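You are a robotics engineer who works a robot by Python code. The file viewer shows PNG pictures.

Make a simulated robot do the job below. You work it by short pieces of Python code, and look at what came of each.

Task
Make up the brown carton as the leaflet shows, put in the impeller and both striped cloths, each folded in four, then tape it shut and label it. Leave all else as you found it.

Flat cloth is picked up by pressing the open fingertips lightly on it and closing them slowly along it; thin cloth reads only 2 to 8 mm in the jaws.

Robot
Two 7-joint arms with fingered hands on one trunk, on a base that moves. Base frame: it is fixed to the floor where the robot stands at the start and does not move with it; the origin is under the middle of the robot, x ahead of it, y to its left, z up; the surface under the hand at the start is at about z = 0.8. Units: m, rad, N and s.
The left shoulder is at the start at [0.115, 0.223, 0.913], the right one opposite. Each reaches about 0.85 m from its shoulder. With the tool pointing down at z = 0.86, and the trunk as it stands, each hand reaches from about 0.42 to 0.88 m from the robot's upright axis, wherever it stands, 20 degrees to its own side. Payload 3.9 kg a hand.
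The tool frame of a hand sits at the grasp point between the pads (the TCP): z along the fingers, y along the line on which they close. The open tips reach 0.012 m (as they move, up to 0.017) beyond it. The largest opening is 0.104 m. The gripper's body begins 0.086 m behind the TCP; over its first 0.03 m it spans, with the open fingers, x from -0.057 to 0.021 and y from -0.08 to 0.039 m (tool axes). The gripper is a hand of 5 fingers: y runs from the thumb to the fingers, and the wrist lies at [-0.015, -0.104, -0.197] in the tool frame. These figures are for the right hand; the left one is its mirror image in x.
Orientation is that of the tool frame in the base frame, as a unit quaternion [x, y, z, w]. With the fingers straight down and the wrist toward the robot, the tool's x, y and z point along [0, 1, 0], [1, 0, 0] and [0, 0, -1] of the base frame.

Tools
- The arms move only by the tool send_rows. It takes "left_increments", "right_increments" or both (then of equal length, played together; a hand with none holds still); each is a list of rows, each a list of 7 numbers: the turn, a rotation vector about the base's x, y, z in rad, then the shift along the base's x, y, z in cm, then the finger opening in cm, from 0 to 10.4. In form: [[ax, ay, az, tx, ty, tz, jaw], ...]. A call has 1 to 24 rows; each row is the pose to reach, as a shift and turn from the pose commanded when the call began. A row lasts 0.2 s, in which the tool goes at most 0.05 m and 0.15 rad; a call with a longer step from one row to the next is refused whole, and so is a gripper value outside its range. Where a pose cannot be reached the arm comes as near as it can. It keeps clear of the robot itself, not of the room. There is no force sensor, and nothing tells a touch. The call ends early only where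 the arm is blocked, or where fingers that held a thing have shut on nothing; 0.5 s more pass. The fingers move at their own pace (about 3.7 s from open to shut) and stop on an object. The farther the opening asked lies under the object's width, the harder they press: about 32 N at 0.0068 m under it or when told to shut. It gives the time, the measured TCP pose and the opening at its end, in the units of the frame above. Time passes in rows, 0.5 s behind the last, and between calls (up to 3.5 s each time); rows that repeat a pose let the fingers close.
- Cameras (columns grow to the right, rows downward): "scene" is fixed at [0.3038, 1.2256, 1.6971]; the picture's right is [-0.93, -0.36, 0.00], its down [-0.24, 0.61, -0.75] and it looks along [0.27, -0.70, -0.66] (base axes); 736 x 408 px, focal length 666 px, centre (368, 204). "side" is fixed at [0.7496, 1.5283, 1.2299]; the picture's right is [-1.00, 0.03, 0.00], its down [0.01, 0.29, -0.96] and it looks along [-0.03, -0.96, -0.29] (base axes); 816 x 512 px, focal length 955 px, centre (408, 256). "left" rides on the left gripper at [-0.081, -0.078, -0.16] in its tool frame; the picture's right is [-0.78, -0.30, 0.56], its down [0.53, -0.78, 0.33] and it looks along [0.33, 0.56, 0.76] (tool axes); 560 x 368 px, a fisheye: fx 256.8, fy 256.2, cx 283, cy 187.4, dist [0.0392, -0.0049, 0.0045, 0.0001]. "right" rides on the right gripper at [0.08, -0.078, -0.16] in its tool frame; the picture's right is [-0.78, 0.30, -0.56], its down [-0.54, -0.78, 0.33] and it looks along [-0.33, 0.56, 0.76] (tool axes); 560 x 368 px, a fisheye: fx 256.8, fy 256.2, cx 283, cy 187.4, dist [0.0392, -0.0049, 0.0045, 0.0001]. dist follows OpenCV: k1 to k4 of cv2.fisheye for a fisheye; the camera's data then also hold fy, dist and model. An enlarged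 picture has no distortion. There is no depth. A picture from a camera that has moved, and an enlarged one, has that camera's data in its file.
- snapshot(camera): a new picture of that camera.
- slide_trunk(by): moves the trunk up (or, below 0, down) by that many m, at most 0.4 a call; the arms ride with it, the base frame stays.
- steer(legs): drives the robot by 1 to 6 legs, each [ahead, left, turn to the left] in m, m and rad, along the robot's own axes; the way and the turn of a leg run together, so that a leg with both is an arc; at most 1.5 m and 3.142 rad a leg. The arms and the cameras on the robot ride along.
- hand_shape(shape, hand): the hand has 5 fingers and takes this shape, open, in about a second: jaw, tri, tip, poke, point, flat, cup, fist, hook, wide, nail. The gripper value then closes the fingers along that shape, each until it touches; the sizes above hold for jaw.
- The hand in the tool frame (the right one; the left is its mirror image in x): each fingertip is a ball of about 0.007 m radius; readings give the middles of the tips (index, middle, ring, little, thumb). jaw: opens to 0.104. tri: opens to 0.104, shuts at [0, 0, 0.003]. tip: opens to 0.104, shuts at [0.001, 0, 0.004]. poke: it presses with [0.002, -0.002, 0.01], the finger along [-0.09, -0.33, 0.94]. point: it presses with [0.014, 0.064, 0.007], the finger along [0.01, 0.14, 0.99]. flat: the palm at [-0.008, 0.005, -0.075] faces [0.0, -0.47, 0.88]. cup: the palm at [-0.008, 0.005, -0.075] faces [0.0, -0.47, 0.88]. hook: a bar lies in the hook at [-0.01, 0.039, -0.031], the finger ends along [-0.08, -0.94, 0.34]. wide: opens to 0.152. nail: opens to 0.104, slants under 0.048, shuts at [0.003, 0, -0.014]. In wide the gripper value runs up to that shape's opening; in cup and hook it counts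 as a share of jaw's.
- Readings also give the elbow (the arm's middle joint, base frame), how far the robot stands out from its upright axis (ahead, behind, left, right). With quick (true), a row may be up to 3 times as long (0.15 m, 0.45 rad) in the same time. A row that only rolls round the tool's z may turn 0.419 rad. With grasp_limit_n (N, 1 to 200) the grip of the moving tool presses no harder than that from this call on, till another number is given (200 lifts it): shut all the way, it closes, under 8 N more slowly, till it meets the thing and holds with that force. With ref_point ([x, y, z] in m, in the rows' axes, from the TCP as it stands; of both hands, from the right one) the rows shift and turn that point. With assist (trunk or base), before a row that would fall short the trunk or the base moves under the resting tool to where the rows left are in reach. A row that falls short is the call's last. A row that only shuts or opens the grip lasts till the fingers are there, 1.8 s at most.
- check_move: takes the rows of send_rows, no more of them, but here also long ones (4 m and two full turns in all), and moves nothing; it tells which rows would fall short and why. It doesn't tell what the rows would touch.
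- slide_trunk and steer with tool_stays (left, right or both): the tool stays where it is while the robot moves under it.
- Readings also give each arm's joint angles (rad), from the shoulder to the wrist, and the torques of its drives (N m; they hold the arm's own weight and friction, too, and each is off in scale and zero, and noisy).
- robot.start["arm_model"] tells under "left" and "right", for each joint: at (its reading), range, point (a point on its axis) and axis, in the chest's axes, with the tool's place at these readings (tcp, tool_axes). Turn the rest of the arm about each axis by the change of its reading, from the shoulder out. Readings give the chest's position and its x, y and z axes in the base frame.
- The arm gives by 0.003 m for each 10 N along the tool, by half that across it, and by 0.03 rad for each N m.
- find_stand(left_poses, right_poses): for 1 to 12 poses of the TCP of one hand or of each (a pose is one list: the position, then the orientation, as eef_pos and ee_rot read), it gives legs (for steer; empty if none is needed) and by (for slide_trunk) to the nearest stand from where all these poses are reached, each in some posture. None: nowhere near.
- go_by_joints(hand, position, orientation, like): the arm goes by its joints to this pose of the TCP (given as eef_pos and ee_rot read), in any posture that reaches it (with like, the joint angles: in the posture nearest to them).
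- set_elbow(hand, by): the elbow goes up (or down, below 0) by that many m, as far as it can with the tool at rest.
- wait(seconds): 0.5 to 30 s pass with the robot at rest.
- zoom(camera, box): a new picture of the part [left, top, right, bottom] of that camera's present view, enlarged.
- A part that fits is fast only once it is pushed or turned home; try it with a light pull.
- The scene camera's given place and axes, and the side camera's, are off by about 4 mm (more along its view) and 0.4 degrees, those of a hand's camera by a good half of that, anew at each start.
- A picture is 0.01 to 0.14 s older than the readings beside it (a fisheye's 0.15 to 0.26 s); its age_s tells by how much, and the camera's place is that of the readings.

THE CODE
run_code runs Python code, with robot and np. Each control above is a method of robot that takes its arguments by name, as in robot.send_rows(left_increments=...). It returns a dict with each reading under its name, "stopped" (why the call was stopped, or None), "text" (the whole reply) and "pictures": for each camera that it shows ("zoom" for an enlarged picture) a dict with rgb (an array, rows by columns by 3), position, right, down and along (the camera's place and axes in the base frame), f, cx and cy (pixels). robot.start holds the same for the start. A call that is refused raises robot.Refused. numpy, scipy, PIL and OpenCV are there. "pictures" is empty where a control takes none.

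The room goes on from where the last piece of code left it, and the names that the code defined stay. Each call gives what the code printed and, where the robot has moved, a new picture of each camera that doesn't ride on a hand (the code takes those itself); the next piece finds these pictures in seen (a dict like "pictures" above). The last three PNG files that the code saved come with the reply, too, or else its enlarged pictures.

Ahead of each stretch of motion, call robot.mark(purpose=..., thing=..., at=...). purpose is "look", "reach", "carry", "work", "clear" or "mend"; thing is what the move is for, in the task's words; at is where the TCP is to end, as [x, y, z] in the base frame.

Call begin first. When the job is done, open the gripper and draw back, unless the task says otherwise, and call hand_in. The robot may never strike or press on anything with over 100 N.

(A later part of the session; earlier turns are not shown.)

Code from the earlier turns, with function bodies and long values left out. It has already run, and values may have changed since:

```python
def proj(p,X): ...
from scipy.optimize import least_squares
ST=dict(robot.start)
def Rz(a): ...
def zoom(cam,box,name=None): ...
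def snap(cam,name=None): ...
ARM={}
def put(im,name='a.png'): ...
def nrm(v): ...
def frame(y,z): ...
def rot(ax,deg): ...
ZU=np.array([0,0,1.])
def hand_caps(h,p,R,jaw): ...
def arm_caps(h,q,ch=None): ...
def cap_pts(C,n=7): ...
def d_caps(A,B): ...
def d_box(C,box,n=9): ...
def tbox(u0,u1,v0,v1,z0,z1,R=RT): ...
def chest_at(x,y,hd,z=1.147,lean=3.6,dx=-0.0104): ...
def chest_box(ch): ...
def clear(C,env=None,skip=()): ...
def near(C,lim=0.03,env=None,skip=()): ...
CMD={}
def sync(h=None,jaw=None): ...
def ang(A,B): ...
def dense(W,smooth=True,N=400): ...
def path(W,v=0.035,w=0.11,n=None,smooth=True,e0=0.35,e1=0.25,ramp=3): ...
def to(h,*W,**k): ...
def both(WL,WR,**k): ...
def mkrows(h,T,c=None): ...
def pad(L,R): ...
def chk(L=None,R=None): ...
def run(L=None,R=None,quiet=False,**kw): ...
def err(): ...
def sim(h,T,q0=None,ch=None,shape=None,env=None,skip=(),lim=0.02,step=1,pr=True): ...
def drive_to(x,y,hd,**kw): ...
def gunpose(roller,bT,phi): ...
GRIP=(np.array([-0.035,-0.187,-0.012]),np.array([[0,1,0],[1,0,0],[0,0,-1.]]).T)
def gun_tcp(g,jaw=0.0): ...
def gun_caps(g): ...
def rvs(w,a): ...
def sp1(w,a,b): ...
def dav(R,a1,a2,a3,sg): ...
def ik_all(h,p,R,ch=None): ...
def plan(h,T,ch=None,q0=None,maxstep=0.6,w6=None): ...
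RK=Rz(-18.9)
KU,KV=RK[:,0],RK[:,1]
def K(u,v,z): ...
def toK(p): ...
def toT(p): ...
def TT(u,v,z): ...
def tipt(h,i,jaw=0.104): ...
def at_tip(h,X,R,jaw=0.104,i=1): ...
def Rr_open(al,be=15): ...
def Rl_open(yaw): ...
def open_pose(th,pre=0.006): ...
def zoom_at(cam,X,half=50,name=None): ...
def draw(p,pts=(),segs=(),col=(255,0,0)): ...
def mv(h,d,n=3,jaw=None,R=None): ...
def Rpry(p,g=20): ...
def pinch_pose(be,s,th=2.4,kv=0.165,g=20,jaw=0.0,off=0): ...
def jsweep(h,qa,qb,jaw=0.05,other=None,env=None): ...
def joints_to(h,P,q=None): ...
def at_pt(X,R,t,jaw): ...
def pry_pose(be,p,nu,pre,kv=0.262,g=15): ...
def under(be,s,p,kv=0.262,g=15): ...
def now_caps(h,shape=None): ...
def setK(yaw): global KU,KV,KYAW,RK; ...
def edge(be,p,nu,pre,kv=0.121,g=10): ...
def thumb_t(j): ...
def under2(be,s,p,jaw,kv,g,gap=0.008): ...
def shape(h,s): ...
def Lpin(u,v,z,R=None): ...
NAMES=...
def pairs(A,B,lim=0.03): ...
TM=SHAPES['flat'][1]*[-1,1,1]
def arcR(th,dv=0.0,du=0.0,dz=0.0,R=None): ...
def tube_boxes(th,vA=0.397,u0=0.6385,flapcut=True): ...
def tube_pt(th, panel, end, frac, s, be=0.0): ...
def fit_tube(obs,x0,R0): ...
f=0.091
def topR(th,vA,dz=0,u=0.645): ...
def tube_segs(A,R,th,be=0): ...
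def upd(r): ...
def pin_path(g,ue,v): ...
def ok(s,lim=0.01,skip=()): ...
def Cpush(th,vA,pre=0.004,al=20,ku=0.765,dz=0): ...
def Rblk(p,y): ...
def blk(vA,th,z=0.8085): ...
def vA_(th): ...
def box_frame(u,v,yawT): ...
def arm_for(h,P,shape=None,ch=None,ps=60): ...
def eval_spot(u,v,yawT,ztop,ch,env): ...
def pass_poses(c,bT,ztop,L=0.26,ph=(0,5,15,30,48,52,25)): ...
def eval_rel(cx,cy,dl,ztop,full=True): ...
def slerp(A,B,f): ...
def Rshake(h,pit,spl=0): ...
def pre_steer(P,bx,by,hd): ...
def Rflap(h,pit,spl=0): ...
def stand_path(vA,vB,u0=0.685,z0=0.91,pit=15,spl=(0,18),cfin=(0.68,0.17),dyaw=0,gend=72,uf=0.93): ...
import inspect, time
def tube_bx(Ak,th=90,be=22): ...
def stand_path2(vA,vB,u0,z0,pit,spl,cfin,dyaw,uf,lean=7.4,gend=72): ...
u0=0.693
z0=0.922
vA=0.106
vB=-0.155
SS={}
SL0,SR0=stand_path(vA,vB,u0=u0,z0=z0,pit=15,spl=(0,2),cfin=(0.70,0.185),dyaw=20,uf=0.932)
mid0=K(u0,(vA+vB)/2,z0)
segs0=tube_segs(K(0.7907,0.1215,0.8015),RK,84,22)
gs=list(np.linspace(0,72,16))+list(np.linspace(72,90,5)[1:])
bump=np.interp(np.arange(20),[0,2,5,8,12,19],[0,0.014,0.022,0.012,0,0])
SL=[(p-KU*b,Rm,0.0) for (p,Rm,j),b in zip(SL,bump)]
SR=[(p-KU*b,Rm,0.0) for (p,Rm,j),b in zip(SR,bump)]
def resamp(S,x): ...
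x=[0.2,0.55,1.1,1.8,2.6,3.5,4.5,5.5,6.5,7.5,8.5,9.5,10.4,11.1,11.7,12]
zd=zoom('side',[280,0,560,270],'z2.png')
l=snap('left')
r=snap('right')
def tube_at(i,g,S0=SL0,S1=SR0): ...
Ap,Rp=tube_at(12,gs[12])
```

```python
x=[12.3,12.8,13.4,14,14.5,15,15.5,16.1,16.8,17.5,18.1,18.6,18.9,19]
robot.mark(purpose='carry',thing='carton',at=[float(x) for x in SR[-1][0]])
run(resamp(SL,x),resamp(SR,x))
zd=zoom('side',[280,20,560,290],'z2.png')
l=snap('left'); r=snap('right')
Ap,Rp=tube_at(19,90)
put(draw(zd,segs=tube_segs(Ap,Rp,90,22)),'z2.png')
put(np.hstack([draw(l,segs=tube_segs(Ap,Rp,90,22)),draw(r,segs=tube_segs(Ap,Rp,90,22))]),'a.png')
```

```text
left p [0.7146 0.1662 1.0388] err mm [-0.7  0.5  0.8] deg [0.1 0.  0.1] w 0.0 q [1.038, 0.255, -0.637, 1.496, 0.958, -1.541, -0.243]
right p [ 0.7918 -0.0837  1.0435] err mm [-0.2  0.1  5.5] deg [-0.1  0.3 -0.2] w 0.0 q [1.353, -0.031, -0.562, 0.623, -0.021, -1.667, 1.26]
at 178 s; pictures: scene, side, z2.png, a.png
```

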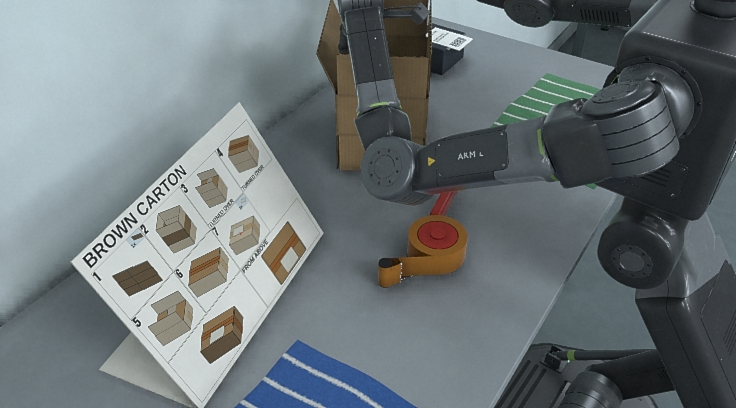

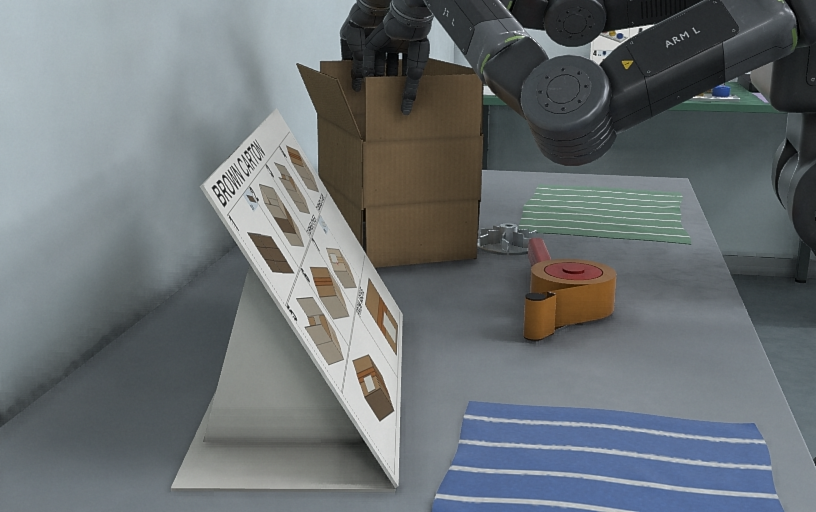

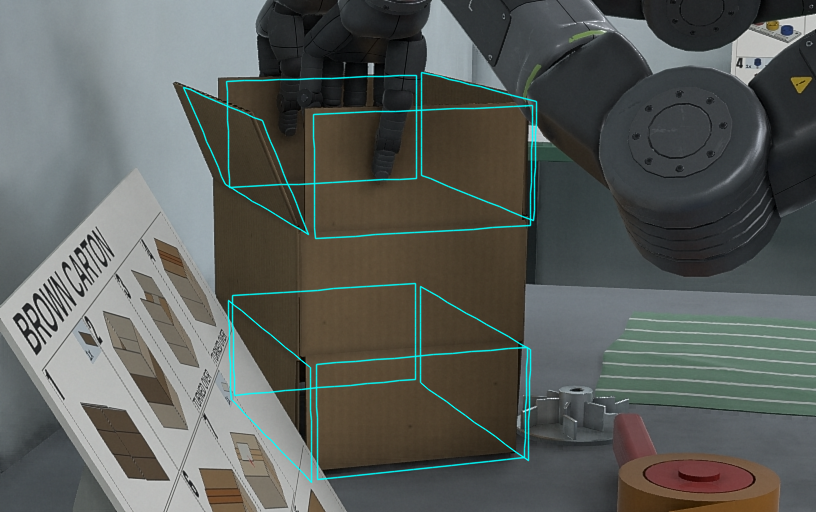

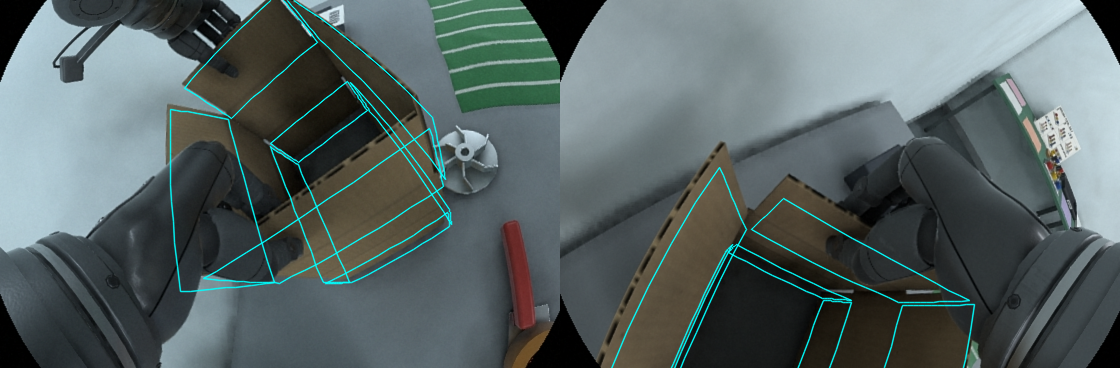

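```python
cl,cr=CMD['left'],CMD['right']
robot.mark(purpose='clear',thing='carton',at=[float(x) for x in cr[0]+ZU*0.07])
L=[(cl[0]+ZU*0.001,cl[1],0.026)]*4; R=[(cr[0]+ZU*0.005,cr[1],0.026)]*4
L2=path([L[-1],(cl[0]+ZU*0.068,cl[1],0.026)],n=5); R2=path([R[-1],(cr[0]+ZU*0.068,cr[1],0.026)],n=5)
sim('right',R2); sim('left',L2)
t=chk(L+L2,R+R2)
```

```text
right n 5 ikerr 0.0000 margin 0.33 q [ 1.56  0.03 -0.97  0.54  0.43 -1.68  1.33] {}
left n 5 ikerr 0.0000 margin 0.58 q [ 1.47  0.46 -1.16  1.45  1.41 -1.27 -0.07] {}
check 9 rows: every row is in reach
left fingertips at the last pose, as now bent (base frame): [[0.71, 0.162, 1.102], [0.726, 0.166, 1.103], [0.743, 0.171, 1.108], [0.757, 0.176, 1.121], [0.713, 0.176, 1.104]]
right fingertips at the last pose, as now bent (base frame): [[0.798, -0.084, 1.103], [0.782, -0.09, 1.105], [0.767, -0.096, 1.107], [0.752, -0.099, 1.117], [0.789, -0.074, 1.106]]
at 178 s; pictures: scene, side
```

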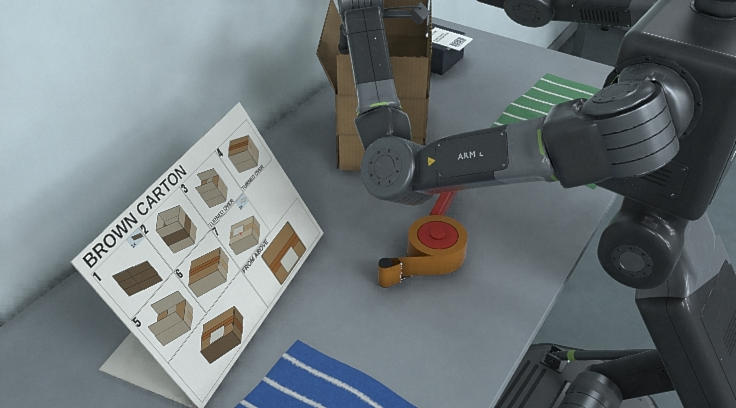

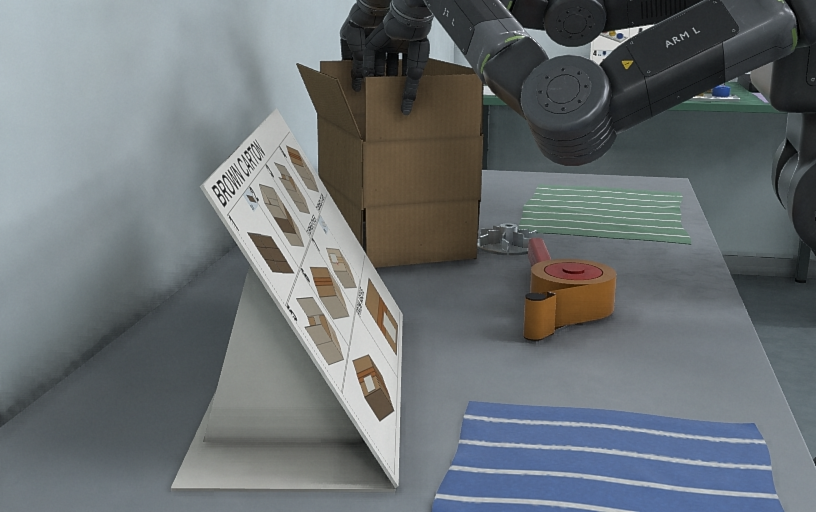

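```python
L=[(cl[0],cl[1],0.028)]+L2; R=[(cr[0],cr[1],0.028)]+R2
L=[(p,Rm,0.028) for p,Rm,j in L]; R=[(p,Rm,0.028) for p,Rm,j in R]
run(L,R)
zd=zoom('side',[280,20,560,290],'z2.png'); zs=zoom('scene',[270,0,560,200],'z1.png')
l=snap('left'); r=snap('right')
put(np.hstack([draw(l,segs=tube_segs(Ap,Rp,90,22)),draw(r,segs=tube_segs(Ap,Rp,90,22))]),'a.png')
```

```text
left p [0.7153 0.1655 1.1066] err mm [ 0.  -0.2  0.6] deg [0.2 0.1 0. ] w 0.0288 q [1.173, 0.229, -0.606, 1.464, 1.009, -1.649, -0.204]
right p [ 0.7907 -0.0841  1.1064] err mm [-1.3 -0.3  0.4] deg [ 0.1 -0.1 -0.4] w 0.0292 q [1.48, -0.016, -0.644, 0.599, 0.096, -1.735, 1.246]
at 181 s; pictures: scene, side, z2.png, z1.png, a.png
```

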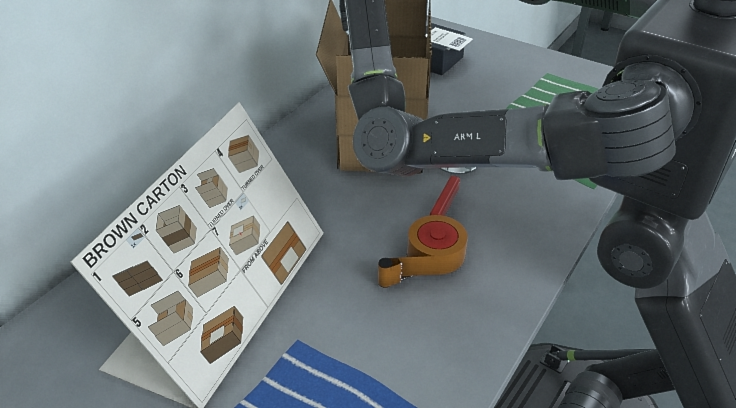

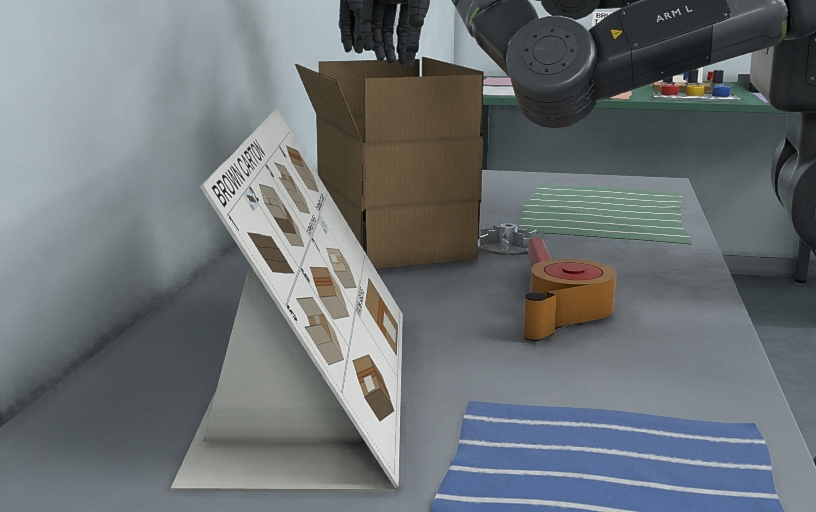

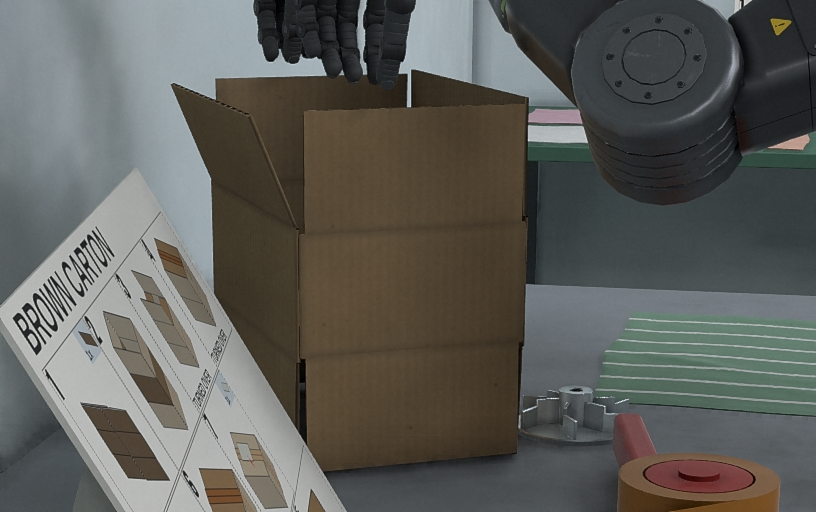

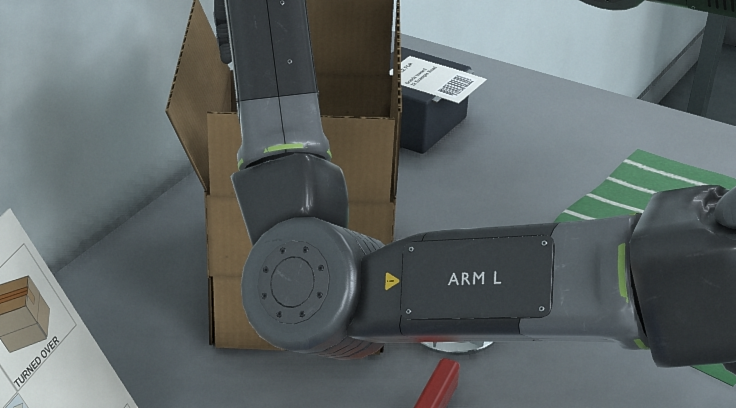

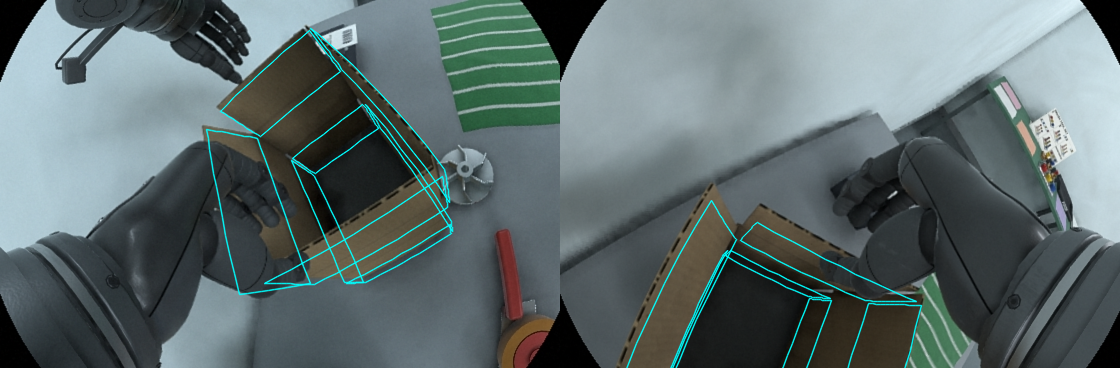

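```python
class Box:
    def __init__(s,x,y,yaw,skew=0,z0=0.891,L=0.2576,W=0.1775,up=None,lo=None):
        s.x,s.y,s.yaw,s.skew,s.z0,s.L,s.W=x,y,yaw,skew,z0,L,W
        s.up=dict(N=0,F=0,L=0,R=0); s.lo=dict(N=0,F=0,L=0,R=0); s.up.update(up or {}); s.lo.update(lo or {})
    @property
    def S(s): return Rz(s.yaw)[:,0]
    @property
    def T(s): return Rz(s.yaw)[:,1]
    def P(s,a,t,z): return np.array([s.x,s.y,z])+s.S*a+s.T*t
    def inv(s,X): X=np.asarray(X)-[s.x,s.y,0]; return X@Rz(s.yaw)
    def corner(s,a,t): return s.P(0,t*s.L/2,0)+Rz(s.yaw+s.skew)[:,0]*a*s.W/2
    def wall(s,w):
        (a0,t0),(a1,t1)=dict(N=((-1,1),(-1,-1)),F=((1,1),(1,-1)),L=((-1,1),(1,1)),R=((-1,-1),(1,-1)))[w]
        A,B=s.corner(a0,t0),s.corner(a1,t1); e=nrm(B-A); n=np.cross(e,ZU); n=n*np.sign(n@(s.P(0,0,0)-A)); return A,B,e,n
    def pt(s,w,end,fr,d,a=None):
        # N,F: fr 0 left..1 right ; L,R: fr 0 near..1 far ; end +1 upper,-1 lower ; a fold angle inward
        A,B,e,n=s.wall(w); lg=w in'NF'; ins=0.001 if lg else 0.003
        if a is None: a=(s.up if end>0 else s.lo)[w]
        a=np.radians(a); q=A+e*ins+fr*(B-A-2*e*ins)
        return q+ZU*(s.z0+0.051+end*((0.051 if lg else 0.048)+d*np.cos(a)))+n*d*np.sin(a)
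    def segs(s,ends=(1,-1)):
        o=[]
        for w in'NFLR':
            for e in ends:
                c=[s.pt(w,e,fr,d) for fr,d in((0,0),(0,f),(1,f),(1,0))]; o+=[(c[i],c[(i+1)%4]) for i in range(4)]
            o+=[(s.pt(w,1,0,0),s.pt(w,-1,0,0)),(s.pt(w,1,1,0),s.pt(w,-1,1,0))]
        return o
    def flap(s,w,a=None,end=1):
        p=[s.pt(w,end,fr,d,a) for fr,d in((0,0),(1,0),(0,f),(1,f))]
        return (sum(p)/4,frame(p[1]-p[0],p[2]-p[0]),np.array([0.0015,np.linalg.norm(p[1]-p[0])/2,f/2]))
    def env(s,skip=''):
        o={}
        for w in'NFLR':
            p=[s.pt(w,1,0,0),s.pt(w,1,1,0)]; zt=p[0][2]; m=(p[0]+p[1])/2; m[2]=(zt+0.8)/2
            o['w'+w]=(m,frame(p[1]-p[0],ZU),np.array([0.0015,np.linalg.norm(p[1]-p[0])/2,(zt-0.8)/2]))
            if w not in skip: o[w]=s.flap(w)
        return o
    def __repr__(s): return 'Box T%s yaw %.1f skew %.1f z0 %.4f L %.4f W %.4f up %s lo %s'%(toT([s.x,s.y,0])[:2].round(4),s.yaw,s.skew,s.z0,s.L,s.W,{k:round(float(v),1) for k,v in s.up.items()},{k:round(float(v),1) for k,v in s.lo.items()})
import copy
def fit_box(B,obs,free=('x','y','yaw','skew'),flaps='',lo=''):
    def mk(x):
        b=copy.deepcopy(B)
        for k,v in zip(free,x): setattr(b,k,v)
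        for k,v in zip(flaps,x[len(free):]): b.up[k]=v
        for k,v in zip(lo,x[len(free)+len(flaps):]): b.lo[k]=v
        return b
    def res(x):
        b=mk(x); r=[]
        for p,u,v,w,e,fr,d in obs:
            X=b.pt(w,e,fr,d); r+=list((proj(p,X)-[u,v])*np.linalg.norm(X-p['position'])/p['f']*1000)
        return np.array(r)
    x0=np.array([getattr(B,k) for k in free]+[B.up[k] for k in flaps]+[B.lo[k] for k in lo],float)
    s=least_squares(res,x0,loss='soft_l1',x_scale='jac'); print('res mm',np.hypot(s.fun[::2],s.fun[1::2]).round(1)); b=mk(s.x); print(b); return b
c=TT(0.705,0.185,0); BX=Box(c[0],c[1],17,0,up=dict(F=-22))
obs=[(zd,251,113,'F',1,0,f),(zd,172,83,'F',1,1,f),(zd,304,111,'L',1,1,f),(zd,525,104,'L',1,0,f),(zd,216,78,'R',1,1,f),(zd,407,74,'R',1,0,f),
(zd,412,70,'N',1,1,f),(zd,528,97,'N',1,0,f),(zd,517,453,'L',-1,0,f),(zd,300,229,'F',1,0,0),(zd,300,359,'F',-1,0,0),(zd,526,217,'N',1,0,0),(zd,524,343,'N',-1,0,0),(zd,211,178,'F',1,1,0),
(zs,166,110,'F',1,0,f),(zs,208,114,'L',1,1,f),(zs,393,117,'L',1,0,f),(zs,216,347,'L',-1,1,f),(zs,211,345,'F',-1,0,f),
(r,151,184,'F',1,1,f),(r,199,205,'R',1,1,f),(l,305,26,'R',1,0,f),(l,217,104,'R',1,1,f),(l,202,125,'F',1,1,f)]
BX=fit_box(BX,obs,free=('x','y','yaw','skew','z0','L','W'),flaps='NFLR')
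put(draw(zd,segs=BX.segs()),'z2.png'); put(np.hstack([draw(l,segs=BX.segs()),draw(r,segs=BX.segs())]),'a.png')
```

```text
res mm [2.8 1.4 1.1 2.  0.9 3.  1.9 0.6 0.9 0.6 2.6 0.8 1.8 5.1 2.8 2.  3.4 1.1 3.6 2.3 1.8 3.7 5.8 1.5]
Box T[0.702  0.1925] yaw 17.2 skew -0.5 z0 0.8915 L 0.2609 W 0.1814 up {'N': 0.4, 'F': -22.8, 'L': -1.8, 'R': -1.5} lo {'N': 0.0, 'F': 0.0, 'L': 0.0, 'R': 0.0}
at 181 s; pictures: z2.png, a.png
```

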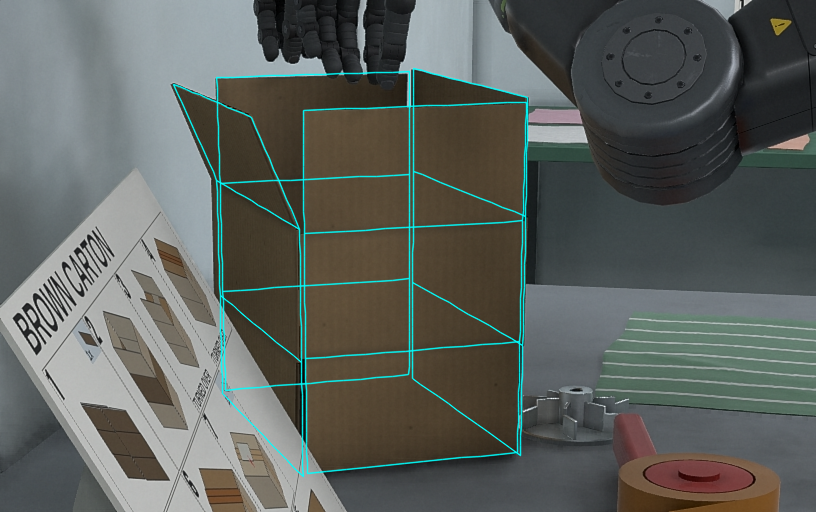

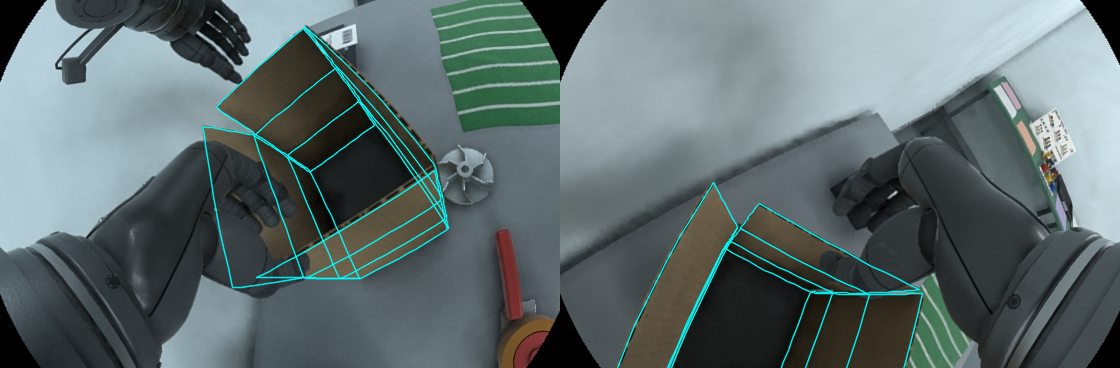

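```python
BX.L,BX.W=0.259,0.179
from scipy.optimize import brentq
def flap_angle(B,w,C,n=15):
    A,Bb,e,nn=B.wall(w); H=B.pt(w,1,0.5,0); P=cap_pts(C,n); d=P[:,:3]-H; half=np.linalg.norm(Bb-A)/2
    x,z,s=d@nn,d[:,2],np.abs(d@e); r=P[:,3]+0.0015; r=np.sqrt(np.maximum(r**2-np.maximum(0,s-half)**2,0))
    rho=np.hypot(x,z); psi=np.arctan2(x,z); psi=np.where(psi<-2.2,psi+2*np.pi,psi)
    with np.errstate(all='ignore'):
        a=np.where(rho**2-r**2<=f*f,psi+np.arcsin(np.clip(r/rho,0,1)),psi+np.arccos(np.clip((rho**2+f*f-r**2)/(2*rho*f),-1,1)))
    a=np.where((rho<f+r)&(r>0),a,-9); k=a.argmax()
    return np.degrees(a[k]),NAMES[k//n],round((k%n)/(n-1),2),round(float(min(f,np.sqrt(max(rho[k]**2-r[k]**2,0)))),3)
def on_flap(B,w,h,R,jaw,a,rho,s=0.0,shape=None,t=np.zeros(3)):
    A,Bb,e,nn=B.wall(w); H=B.pt(w,1,0.5,0)+e*s
    def P(psi): return (H+rho*(nn*np.sin(np.radians(psi))+ZU*np.cos(np.radians(psi)))-R@t,R,jaw)
    g=lambda psi: flap_angle(B,w,hand_caps(h,P(psi)[0],R,shape or jaw))[0]-a
    return P(brentq(g,a-60,a+10,xtol=0.02))
def Rshort(B,tau,pit=0,yw=0): return rot(B.T,-pit)@Rz(yw)@rot(B.S,-tau)@frame(-B.T,-ZU)   # tau>0: fingers point to the right
print(Rshort(BX,30)[:,2]@BX.T, Rshort(BX,0,15)[:,2]@BX.S)
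AS=[-8,-2,8,22,38,54,70,85,98,110,118,122]
FL=[];FR=[]
for a in AS:
    x=np.clip(a/122,0,1); rho=0.078-0.008*x
    FL.append(on_flap(BX,'L','left',Rshort(BX,32-24*x,0),0.0,a,rho,s=-0.003))
    FR.append(on_flap(BX,'R','right',Rshort(BX,-4+4*x,12*(1-x)+3),0.0,a,rho,s=0.005))
E=BX.env('LR')
sl=sim('left',FL); sr=sim('right',FR)
for a,pl,pr,x,y in zip(AS,FL,FR,sl,sr):
    print(a,BX.inv(pl[0]).round(3),flap_angle(BX,'L',x[1])[1:],near(x[1],0.015,E),'|',BX.inv(pr[0]).round(3),flap_angle(BX,'R',y[1])[1:],near(y[1],0.015,E),'J4 %.2f'%y[0][3],pairs(x[1],y[1],0.04)[:1])
print(BX.inv(CMD['left'][0]),BX.inv(CMD['right'][0]))
```

```text
-0.49999999999999994 0.25881904510252074
left n 12 ikerr 0.0000 margin 0.63 q [ 1.11  0.33 -1.08  1.39  1.16 -1.   -0.12] {}
right n 12 ikerr 0.0001 margin 0.28 q [ 1.49  0.18 -1.63  1.01  0.9  -1.6   1.88] {}
-8 [-0.003  0.161  1.062] ('mid2', np.float64(0.64), 0.091) {} | [ 0.005 -0.165  1.06 ] ('th2', np.float64(0.5), 0.091) {} J4 1.01 []
-2 [-0.003  0.151  1.066] ('mid2', np.float64(0.71), 0.09) {} | [ 0.005 -0.155  1.064] ('th2', np.float64(0.57), 0.091) {} J4 1.04 []
8 [-0.003  0.136  1.068] ('idx2', np.float64(1.0), 0.077) {} | [ 0.005 -0.138  1.068] ('th2', np.float64(0.64), 0.091) {} J4 1.08 []
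22 [-0.003  0.117  1.066] ('idx2', np.float64(1.0), 0.077) {} | [ 0.005 -0.118  1.066] ('th2', np.float64(1.0), 0.075) {} J4 1.11 []
38 [-0.003  0.097  1.058] ('idx2', np.float64(1.0), 0.078) {} | [ 0.005 -0.098  1.059] ('th2', np.float64(1.0), 0.076) {} J4 1.13 []
54 [-0.003  0.079  1.045] ('idx2', np.float64(1.0), 0.079) {} | [ 0.005 -0.08   1.047] ('th2', np.float64(1.0), 0.078) {} J4 1.14 []
70 [-0.004  0.066  1.028] ('idx2', np.float64(1.0), 0.079) {} | [ 0.006 -0.067  1.029] ('th2', np.float64(1.0), 0.079) {} J4 1.13 []
85 [-0.004  0.06   1.011] ('th2', np.float64(1.0), 0.064) {} | [ 0.006 -0.06   1.01 ] ('mid2', np.float64(1.0), 0.064) {} J4 1.11 [(0.025, 'palm1', 'flange')]
98 [-0.004  0.058  0.996] ('th2', np.float64(1.0), 0.064) {} | [ 0.006 -0.058  0.996] ('mid2', np.float64(1.0), 0.064) {} J4 1.08 [(0.019, 'palm1', 'flange')]
110 [-0.004  0.059  0.982] ('th2', np.float64(1.0), 0.064) {} | [ 0.006 -0.059  0.982] ('mid2', np.float64(1.0), 0.064) {} J4 1.05 [(0.018, 'idx1', 'flange')]
118 [-0.004  0.061  0.973] ('th2', np.float64(1.0), 0.064) {} | [ 0.006 -0.062  0.973] ('mid2', np.float64(1.0), 0.064) {} J4 1.02 [(0.018, 'palm1', 'flange')]
122 [-0.004  0.063  0.969] ('th2', np.float64(1.0), 0.064) {} | [ 0.006 -0.063  0.969] ('mid2', np.float64(1.0), 0.064) {} J4 1.01 [(0.019, 'palm1', 'flange')]
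[0.0264 0.1249 1.106 ] [ 0.0261 -0.1361  1.106 ]
at 181 s; pictures: none, as the robot has not moved
```

```python
def short_paths(B,AS,tl=(34,14),tr=(-4,4),pr=(15,3)):
    FL=[];FR=[]
    for a in AS:
        x=np.clip(a/122,0,1); rho=0.078-0.008*x
        FL.append(on_flap(B,'L','left',Rshort(B,tl[0]+(tl[1]-tl[0])*x,0),0.0,a,rho,s=-0.003))
        FR.append(on_flap(B,'R','right',Rshort(B,tr[0]+(tr[1]-tr[0])*x,pr[0]+(pr[1]-pr[0])*x),0.0,a,rho,s=0.004))
    return FL,FR
FL,FR=short_paths(BX,AS)
cl,cr=CMD['left'],CMD['right']
WL=[(BX.P(0.012,0.165,1.103),slerp(cl[1],FL[0][1],0.6),0.01),(BX.P(0.0,0.176,1.08),slerp(cl[1],FL[0][1],0.9),0.0),FL[0]]
WR=[(BX.P(0.015,-0.168,1.103),slerp(cr[1],FR[0][1],0.6),0.01),(BX.P(0.006,-0.176,1.08),slerp(cr[1],FR[0][1],0.9),0.0),FR[0]]
L,R=both(WL,WR,n=9,e1=0.7)
sl=sim('left',L); sr=sim('right',R); E=BX.env()
print([min(clear(a[1],E).values()) for a in sl],[min(clear(a[1],E).values()) for a in sr])
x=[0.8,1.6,2.3,3,3.7,4.4,5.1,5.8,6.5,7.1,7.6,8]
L2=resamp(FL,x); R2=resamp(FR,x)
sl=sim('left',L2+FL[9:],sl[-1][0]); sr=sim('right',R2+FR[9:],sr[-1][0]); E=BX.env('LR')
print(min(d_caps(a[1],b[1]) for a,b in zip(sl,sr)),min(min(clear(a[1],E).values()) for a in sl+sr))
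t=chk(L+L2+FL[9:],R+R2+FR[9:])
```

```text
left n 9 ikerr 0.0000 margin 0.54 q [ 0.88  0.76 -0.83  1.89  1.36 -0.67 -0.21] {}
right n 9 ikerr 0.0000 margin 0.31 q [ 1.51  0.39 -1.32  1.02  0.81 -1.5   1.66] {}
[0.019, 0.018, 0.015, 0.016, 0.019, 0.023, 0.025, 0.024, 0.01] [0.017, 0.014, 0.014, 0.018, 0.023, 0.025, 0.023, 0.017, 0.01]
left n 15 ikerr 0.0000 margin 0.64 q [ 1.06  0.38 -1.07  1.45  1.16 -0.89 -0.14] {}
right n 15 ikerr 0.0001 margin 0.38 q [ 1.49  0.17 -1.65  1.03  0.84 -1.63  1.91] {}
0.013251877565347965 0.023
check 24 rows: every row is in reach
left fingertips at the last pose, as now bent (base frame): [[0.705, 0.075, 0.971], [0.722, 0.08, 0.971], [0.737, 0.086, 0.975], [0.752, 0.092, 0.987], [0.699, 0.117, 0.962]]
right fingertips at the last pose, as now bent (base frame): [[0.762, -0.039, 0.967], [0.745, -0.044, 0.966], [0.73, -0.05, 0.97], [0.715, -0.056, 0.981], [0.743, 0.001, 0.965]]
at 181 s; pictures: scene, side
```

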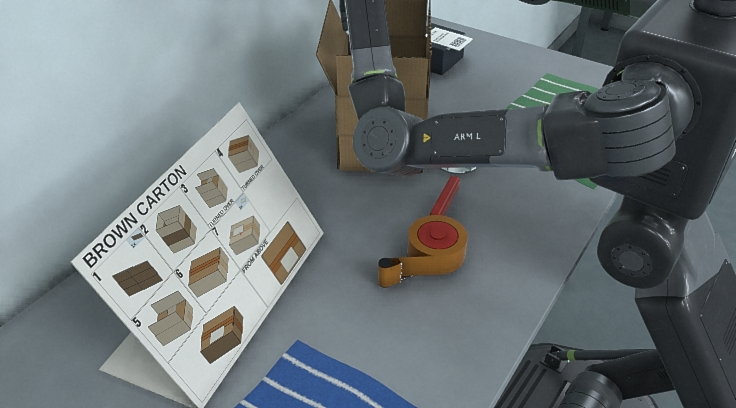

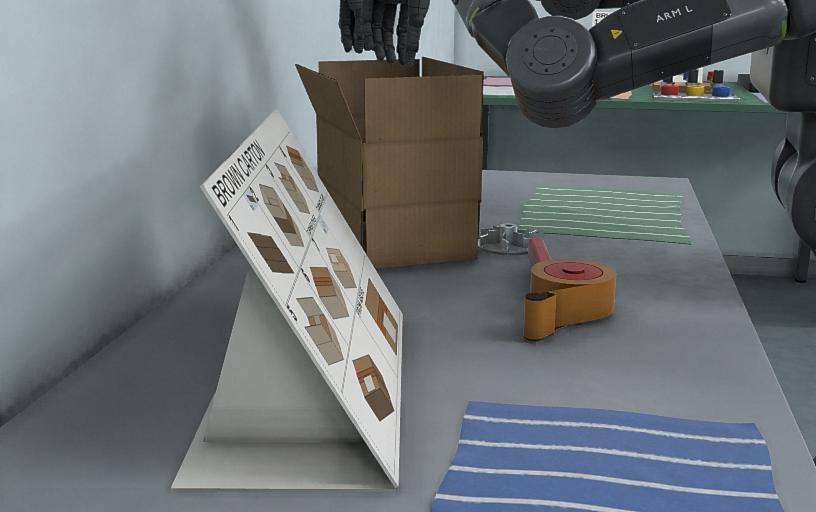

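```python
FL,FR=short_paths(BX,AS,tr=(-4,-4))
L2=resamp(FL,x); R2=resamp(FR,x)
sl=sim('left',L+L2+FL[9:]); sr=sim('right',R+R2+FR[9:]); E=BX.env('LR')
d1=min(d_caps(a[1],b[1]) for a,b in zip(sl,sr)); d2=min(min(clear(a[1],E).values()) for a in sl+sr); print(d1,d2); assert d1>0.02 and d2>0.01
robot.mark(purpose='work',thing='carton short bottom flaps',at=[float(v) for v in FR[-1][0]])
run(L+L2,R+R2)
l=snap('left'); r=snap('right'); b=copy.deepcopy(BX); b.up['L']=b.up['R']=98
put(np.hstack([draw(l,segs=b.segs((1,))),draw(r,segs=b.segs((1,)))]),'a.png')
```

```text
left n 24 ikerr 0.0000 margin 0.54 q [ 1.06  0.38 -1.07  1.45  1.16 -0.89 -0.14] {}
right n 24 ikerr 0.0000 margin 0.31 q [ 1.5   0.2  -1.62  0.99  0.97 -1.57  1.85] {}
0.03196012631286856 0.017
left p [0.7057 0.0928 0.9986] err mm [-0.6 -0.3  2.2] deg [-0.1  0.2 -0.1] w 0.0 q [0.869, 0.223, -0.663, 1.494, 0.976, -1.121, -0.283]
right p [ 0.7468 -0.0162  0.9986] err mm [-1.7 -0.5  2.6] deg [-0.1 -0.2 -0.2] w 0.0 q [1.112, 0.042, -0.682, 1.101, 0.066, -1.868, 1.447]
at 186 s; pictures: scene, side, a.png
```

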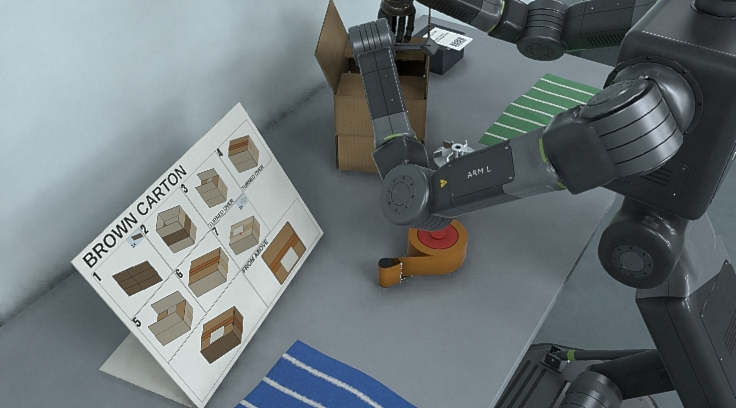

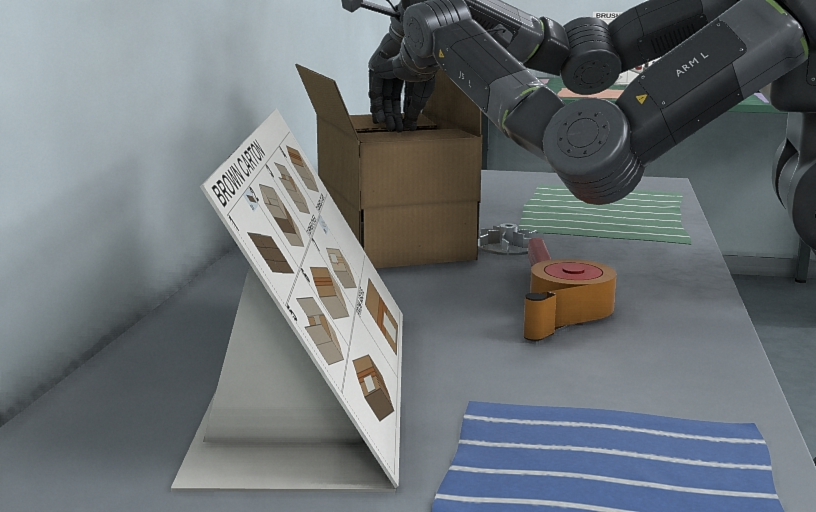

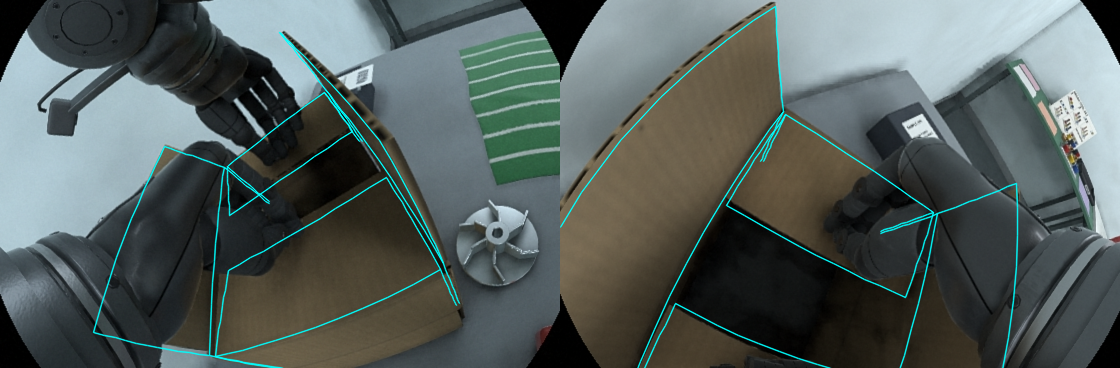

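```python
print(GRIP); print(ARM['left']['rg'].round(2).tolist(), ARM['right']['rg'].round(2).tolist())
G0=(np.array([0.5693,0.4638,0.830]),Rz(-2.7))
def grip(sy,gy=-0.2,tilt=0):
    # tool z = -gZ (from above), tool y = sy*gX ; tilt about gX
    return (np.array([-0.035,gy,0.004]),rot([1,0,0],tilt)@frame([sy,0,0],[0,0,-1]))
def gtcp(g,GR,jaw=0.02): return (g[0]+g[1]@GR[0],g[1]@GR[1],jaw)
def chest_T(u,v,hd,z):
    c=TT(u,v,0); lean=np.interp(z,[1.147,1.228,1.28],[3.6,0.7,0]); dx=np.interp(z,[1.147,1.228,1.28],[-0.0125,-0.027,-0.03]); return chest_at(c[0],c[1],hd-12.3,z,lean,dx)
G=pass_poses([BX.x,BX.y],BX.T,0.9945); Gd=[(p,R) for p,R,_ in path([(g[0],g[1],0) for g in G],v=0.05,w=0.2)]
print(len(Gd), G[0][1][:,2]@BX.S)
for h in('left','right'):
  for sy in(1,-1):
    GR=grip(sy); res=[]
    pk=arm_for(h,gtcp(G0,GR),None,chest_T(0.116,0.302,-3.4,1.228)); print(h,sy,'pickup',None if pk is None else (pk[0].round(2),round(pk[1],2)))
    for u in(0.116,0.03):
      for v in(0.15,0.30,0.42):
        for z in(1.147,1.228):
            Q,m=plan(h,[gtcp(g,GR) for g in Gd],chest_T(u,v,-3.4,z),w6=-1)
            if Q is not None: res.append((u,v,z,m))
    for x in res: print('   ',x)
```

```text
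(array([-0.035, -0.187, -0.012]), array([[ 0.,  1.,  0.],
       [ 1.,  0.,  0.],
       [ 0.,  0., -1.]]))
[[-1.15, 2.97], [-0.4, 2.57], [-2.57, 2.57], [0.03, 2.51], [-2.86, 2.86], [-2.01, 2.01], [-3.0, 3.0]] [[-1.15, 2.97], [-0.4, 2.57], [-2.57, 2.57], [0.03, 2.51], [-2.86, 2.86], [-2.01, 2.01], [-3.0, 3.0]]
14 -0.9999999999999999
left 1 pickup (array([ 1.01,  0.56, -1.73,  2.18,  0.29, -1.71,  1.9 ]), np.float64(0.3))
left -1 pickup (array([ 1.01,  0.44, -1.35,  1.5 ,  1.67, -1.7 , -1.88]), np.float64(0.31))
    (0.116, 0.15, 1.228, 'margin 0.09 swivel 78..102')
    (0.03, 0.15, 1.147, 'margin 0.23 swivel 84..96')
    (0.03, 0.15, 1.228, 'margin 0.17 swivel 78..90')
right 1 pickup (array([ 0.86,  0.14, -1.57,  1.87,  0.22, -1.59,  1.42]), np.float64(0.42))
    (0.116, 0.15, 1.147, 'margin 0.21 swivel 29..96')
    (0.116, 0.15, 1.228, 'margin 0.22 swivel 24..78')
    (0.116, 0.3, 1.147, 'margin 0.36 swivel 18..54')
    (0.116, 0.3, 1.228, 'margin 0.17 swivel 6..42')
    (0.03, 0.15, 1.147, 'margin 0.09 swivel 12..90')
right -1 pickup (array([ 1.12, -0.21, -1.53,  0.91,  1.65, -1.8 , -2.21]), np.float64(0.19))
    (0.116, 0.3, 1.147, 'margin 0.36 swivel 48..54')
    (0.116, 0.3, 1.228, 'margin 0.41 swivel 48..48')
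    (0.116, 0.42, 1.147, 'margin 0.24 swivel 54..54')
    (0.116, 0.42, 1.228, 'margin 0.37 swivel 54..54')
    (0.03, 0.3, 1.147, 'margin 0.36 swivel 48..54')
    (0.03, 0.3, 1.228, 'margin 0.35 swivel 48..48')
    (0.03, 0.42, 1.147, 'margin 0.51 swivel 54..59')
    (0.03, 0.42, 1.228, 'margin 0.39 swivel 54..54')
at 186 s; pictures: none, as the robot has not moved
```

```python
from scipy.spatial import cKDTree
def dpts(A,B): return (np.sqrt(((A[:,None,:3]-B[None,:,:3])**2).sum(2))-A[:,None,3]-B[None,:,3]).min()
ZT=0.9945
def box_solid(B,zt=ZT): return (B.P(0,0,(zt+0.8)/2),Rz(B.yaw),np.array([0.0903,0.1303,(zt-0.8)/2]))
def hold_pose(B,h,kind,s,t,yw,pit,zt=ZT):
    # yw: direction in which the fingers point, relative to S ; pit: hand pitched up from 'tool z down'
    R=Rz(yw)@rot(B.T,-pit)@frame(B.S,-ZU)
    tp=(TM*([1,1,1] if h=='left' else [-1,1,1])) if kind=='flat' else np.array([0,-0.008,0.003])
    return at_pt(B.P(s,t,zt+0.008),R,tp,0.104 if kind=='flat' else 0.0)
def search_hold(B,hg,GR,ch,top=4,i0=5):
    hh='left' if hg=='right' else 'right'; T=[gtcp(g,GR) for g in Gd]; Q,m=plan(hg,T,ch,w6=-1)
    if Q is None: return m
    RC=[hand_caps(hg,*t)+arm_caps(hg,q,ch)+gun_caps(g) for t,q,g in zip(T,Q,Gd)]
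    e=min(d_box(C[:15]+C[19:],chest_box(ch)) for C in RC); eb=min(d_box(C[:19],box_solid(B)) for C in RC); ee=min(min(clear(C,None,('table',)).values()) for C in RC)
    RP=np.vstack([cap_pts(C,5) for C in RC[i0:]]); out=[]
    for kind,pit in(('flat',24),('jaw',0),('jaw',35)):
      for s in(0.07,-0.07):
        for t in(-0.09,0,0.09):
          for yw in range(-160,161,20):
            P=hold_pose(B,hh,kind,s,t,yw,pit); C=hand_caps(hh,P[0],P[1],'flat' if kind=='flat' else 0.0)
            if dpts(cap_pts(C,4),RP)<0.005: continue
            sol=ik_all(hh,P[0],P[1],ch)
            if sol is None: continue
            Qs,ms,el,ps=sol; best=None
            for k in np.where((Qs[:,5]<0)&(ms>0.15)&(ps>20)&(ps<120))[0][::2]:
                A=C+arm_caps(hh,Qs[k],ch); d=min(dpts(cap_pts(A,5),RP),min(clear(A).values())+0.005)
                if best is None or d>best[0]: best=(round(float(d),3),kind,pit,s,t,yw,int(ps[k]),round(float(ms[k]),2))
            if best: out.append(best)
    return m,round(float(e),3),round(float(eb),3),ee,sorted(out)[::-1][:top]
t0=time.time()
for hg,sy,u,v,z in(('right',1,0.116,0.302,1.147),('right',1,0.116,0.22,1.18),('right',-1,0.116,0.302,1.228),('right',-1,0.116,0.40,1.228),('left',-1,0.08,0.15,1.18)):
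    print(hg,sy,u,v,z,search_hold(BX,hg,grip(sy,-0.19),chest_T(u,v,-3.4,z)),round(time.time()-t0))
```

```text
right 1 0.116 0.302 1.147 ('margin 0.34 swivel 18..54', 0.187, 0.106, 0.104, [(0.023, 'jaw', 35, 0.07, 0.09, -120, 84, 0.19), (0.014, 'flat', 24, 0.07, 0, -120, 48, 0.45), (0.005, 'flat', 24, 0.07, 0.09, -100, 96, 0.42), (-0.0, 'flat', 24, -0.07, 0.09, -40, 108, 0.24)]) 1
right 1 0.116 0.22 1.18 ('margin 0.34 swivel 18..54', 0.19, 0.106, 0.104, [(0.016, 'jaw', 35, 0.07, 0.09, -120, 48, 0.58), (0.005, 'flat', 24, 0.07, 0.09, -100, 96, 0.28), (-0.012, 'flat', 24, 0.07, 0.09, -120, 96, 0.15), (-0.023, 'flat', 24, 0.07, -0.09, -20, 24, 0.16)]) 2
right -1 0.116 0.302 1.228 ('margin 0.41 swivel 48..48', 0.137, 0.09, 0.073, [(0.022, 'jaw', 35, 0.07, 0.09, -120, 84, 0.17), (0.005, 'flat', 24, 0.07, 0.09, -100, 96, 0.33), (-0.012, 'flat', 24, 0.07, 0.09, -120, 96, 0.16), (-0.048, 'jaw', 35, -0.07, -0.09, -80, 108, 0.45)]) 2
right -1 0.116 0.4 1.228 ('margin 0.40 swivel 54..54', 0.142, 0.09, 0.073, [(0.024, 'jaw', 35, 0.07, 0.09, -120, 72, 0.37), (0.005, 'flat', 24, 0.07, 0.09, -100, 96, 0.46), (-0.014, 'flat', 24, 0.07, 0.09, -120, 84, 0.38), (-0.048, 'jaw', 35, -0.07, -0.09, -80, 96, 0.15)]) 3
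left -1 0.08 0.15 1.18 ('margin 0.14 swivel 78..96', 0.207, 0.088, 0.091, [(0.099, 'flat', 24, -0.07, -0.09, 60, 84, 0.35), (0.099, 'flat', 24, -0.07, -0.09, 40, 96, 0.28), (0.096, 'flat', 24, -0.07, -0.09, 20, 119, 0.27), (0.088, 'flat', 24, -0.07, -0.09, 0, 48, 0.55)]) 5
at 186 s; pictures: none, as the robot has not moved
```

```python
res=[]
for tilt in(0,-20,20):
  GR=grip(-1,-0.2,tilt); T=[gtcp(g,GR) for g in Gd]
  for u in(0.116,0.05,-0.02):
    for v in(0.0,0.08,0.15,0.22,0.30):
      for hd in(-3.4,12,25):
        for z in(1.10,1.147,1.228):
            ch=chest_T(u,v,hd,z); Q,m=plan('left',T,ch,w6=-1)
            if Q is None: continue
            pk=arm_for('left',gtcp(G0,GR),None,ch)
            res.append((float(m.split()[1]),tilt,u,v,hd,z,m.split()[3],None if pk is None else round(float(pk[1]),2)))
res.sort(key=lambda x:-x[0])
for x in res[:15]: print(x)
print('with pickup')
for x in [x for x in res if x[-1] and x[-1]>0.12][:25]: print(x)
print('present', [x for x in res if x[2]==0.116 and x[3]==0.30])
```

```text
(0.55, -20, -0.02, 0.0, -3.4, 1.1, '66..78', 0.05)
(0.54, 0, -0.02, 0.0, -3.4, 1.228, '84..108', 0.11)
(0.54, -20, 0.05, 0.0, -3.4, 1.228, '59..84', 0.07)
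(0.53, -20, -0.02, 0.0, -3.4, 1.147, '59..78', 0.02)
(0.46, 0, -0.02, 0.0, -3.4, 1.1, '42..59', 0.2)
(0.44, 0, -0.02, 0.0, -3.4, 1.147, '29..54', 0.22)
(0.44, -20, -0.02, 0.0, -3.4, 1.228, '59..78', 0.08)
(0.43, 20, 0.05, 0.0, -3.4, 1.228, '29..59', 0.35)
(0.41, -20, 0.116, 0.0, 12, 1.228, '59..78', 0.08)
(0.41, -20, 0.05, 0.08, -3.4, 1.228, '59..78', 0.26)
(0.41, 20, -0.02, 0.0, -3.4, 1.147, '29..48', 0.22)
(0.41, 20, -0.02, 0.0, -3.4, 1.228, '42..54', 0.27)
(0.4, 0, 0.116, 0.0, 12, 1.228, '90..108', 0.33)
(0.39, -20, 0.05, 0.0, -3.4, 1.147, '54..72', 0.15)
(0.39, 20, -0.02, 0.0, -3.4, 1.1, '24..42', 0.16)
with pickup
(0.46, 0, -0.02, 0.0, -3.4, 1.1, '42..59', 0.2)
(0.44, 0, -0.02, 0.0, -3.4, 1.147, '29..54', 0.22)
(0.43, 20, 0.05, 0.0, -3.4, 1.228, '29..59', 0.35)
(0.41, -20, 0.05, 0.08, -3.4, 1.228, '59..78', 0.26)
(0.41, 20, -0.02, 0.0, -3.4, 1.147, '29..48', 0.22)
(0.41, 20, -0.02, 0.0, -3.4, 1.228, '42..54', 0.27)
(0.4, 0, 0.116, 0.0, 12, 1.228, '90..108', 0.33)
(0.39, -20, 0.05, 0.0, -3.4, 1.147, '54..72', 0.15)
(0.39, 20, -0.02, 0.0, -3.4, 1.1, '24..42', 0.16)
(0.38, 20, 0.05, 0.0, -3.4, 1.1, '24..48', 0.23)
(0.37, 20, 0.05, 0.0, -3.4, 1.147, '18..42', 0.29)
(0.36, -20, 0.116, 0.0, 12, 1.147, '66..78', 0.17)
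(0.36, -20, 0.05, 0.0, -3.4, 1.1, '54..66', 0.16)
(0.34, 0, 0.05, 0.0, -3.4, 1.228, '6..36', 0.32)
(0.34, 20, 0.116, 0.0, 12, 1.1, '36..59', 0.25)
(0.34, 20, 0.116, 0.0, 12, 1.228, '36..66', 0.3)
(0.33, 0, 0.05, 0.08, -3.4, 1.228, '12..42', 0.3)
(0.33, 0, -0.02, 0.08, -3.4, 1.147, '78..96', 0.33)
(0.33, -20, 0.116, 0.0, -3.4, 1.228, '48..78', 0.17)
(0.33, -20, 0.116, 0.0, 12, 1.1, '66..78', 0.18)
(0.33, -20, 0.05, 0.08, -3.4, 1.147, '59..78', 0.33)
(0.33, 20, 0.116, 0.0, 12, 1.147, '36..54', 0.29)
(0.32, 0, 0.05, 0.0, 12, 1.1, '42..78', 0.22)
(0.32, 0, 0.05, 0.0, 12, 1.147, '29..72', 0.23)
(0.32, 0, -0.02, 0.08, -3.4, 1.1, '84..96', 0.28)
present []
at 186 s; pictures: none, as the robot has not moved
```

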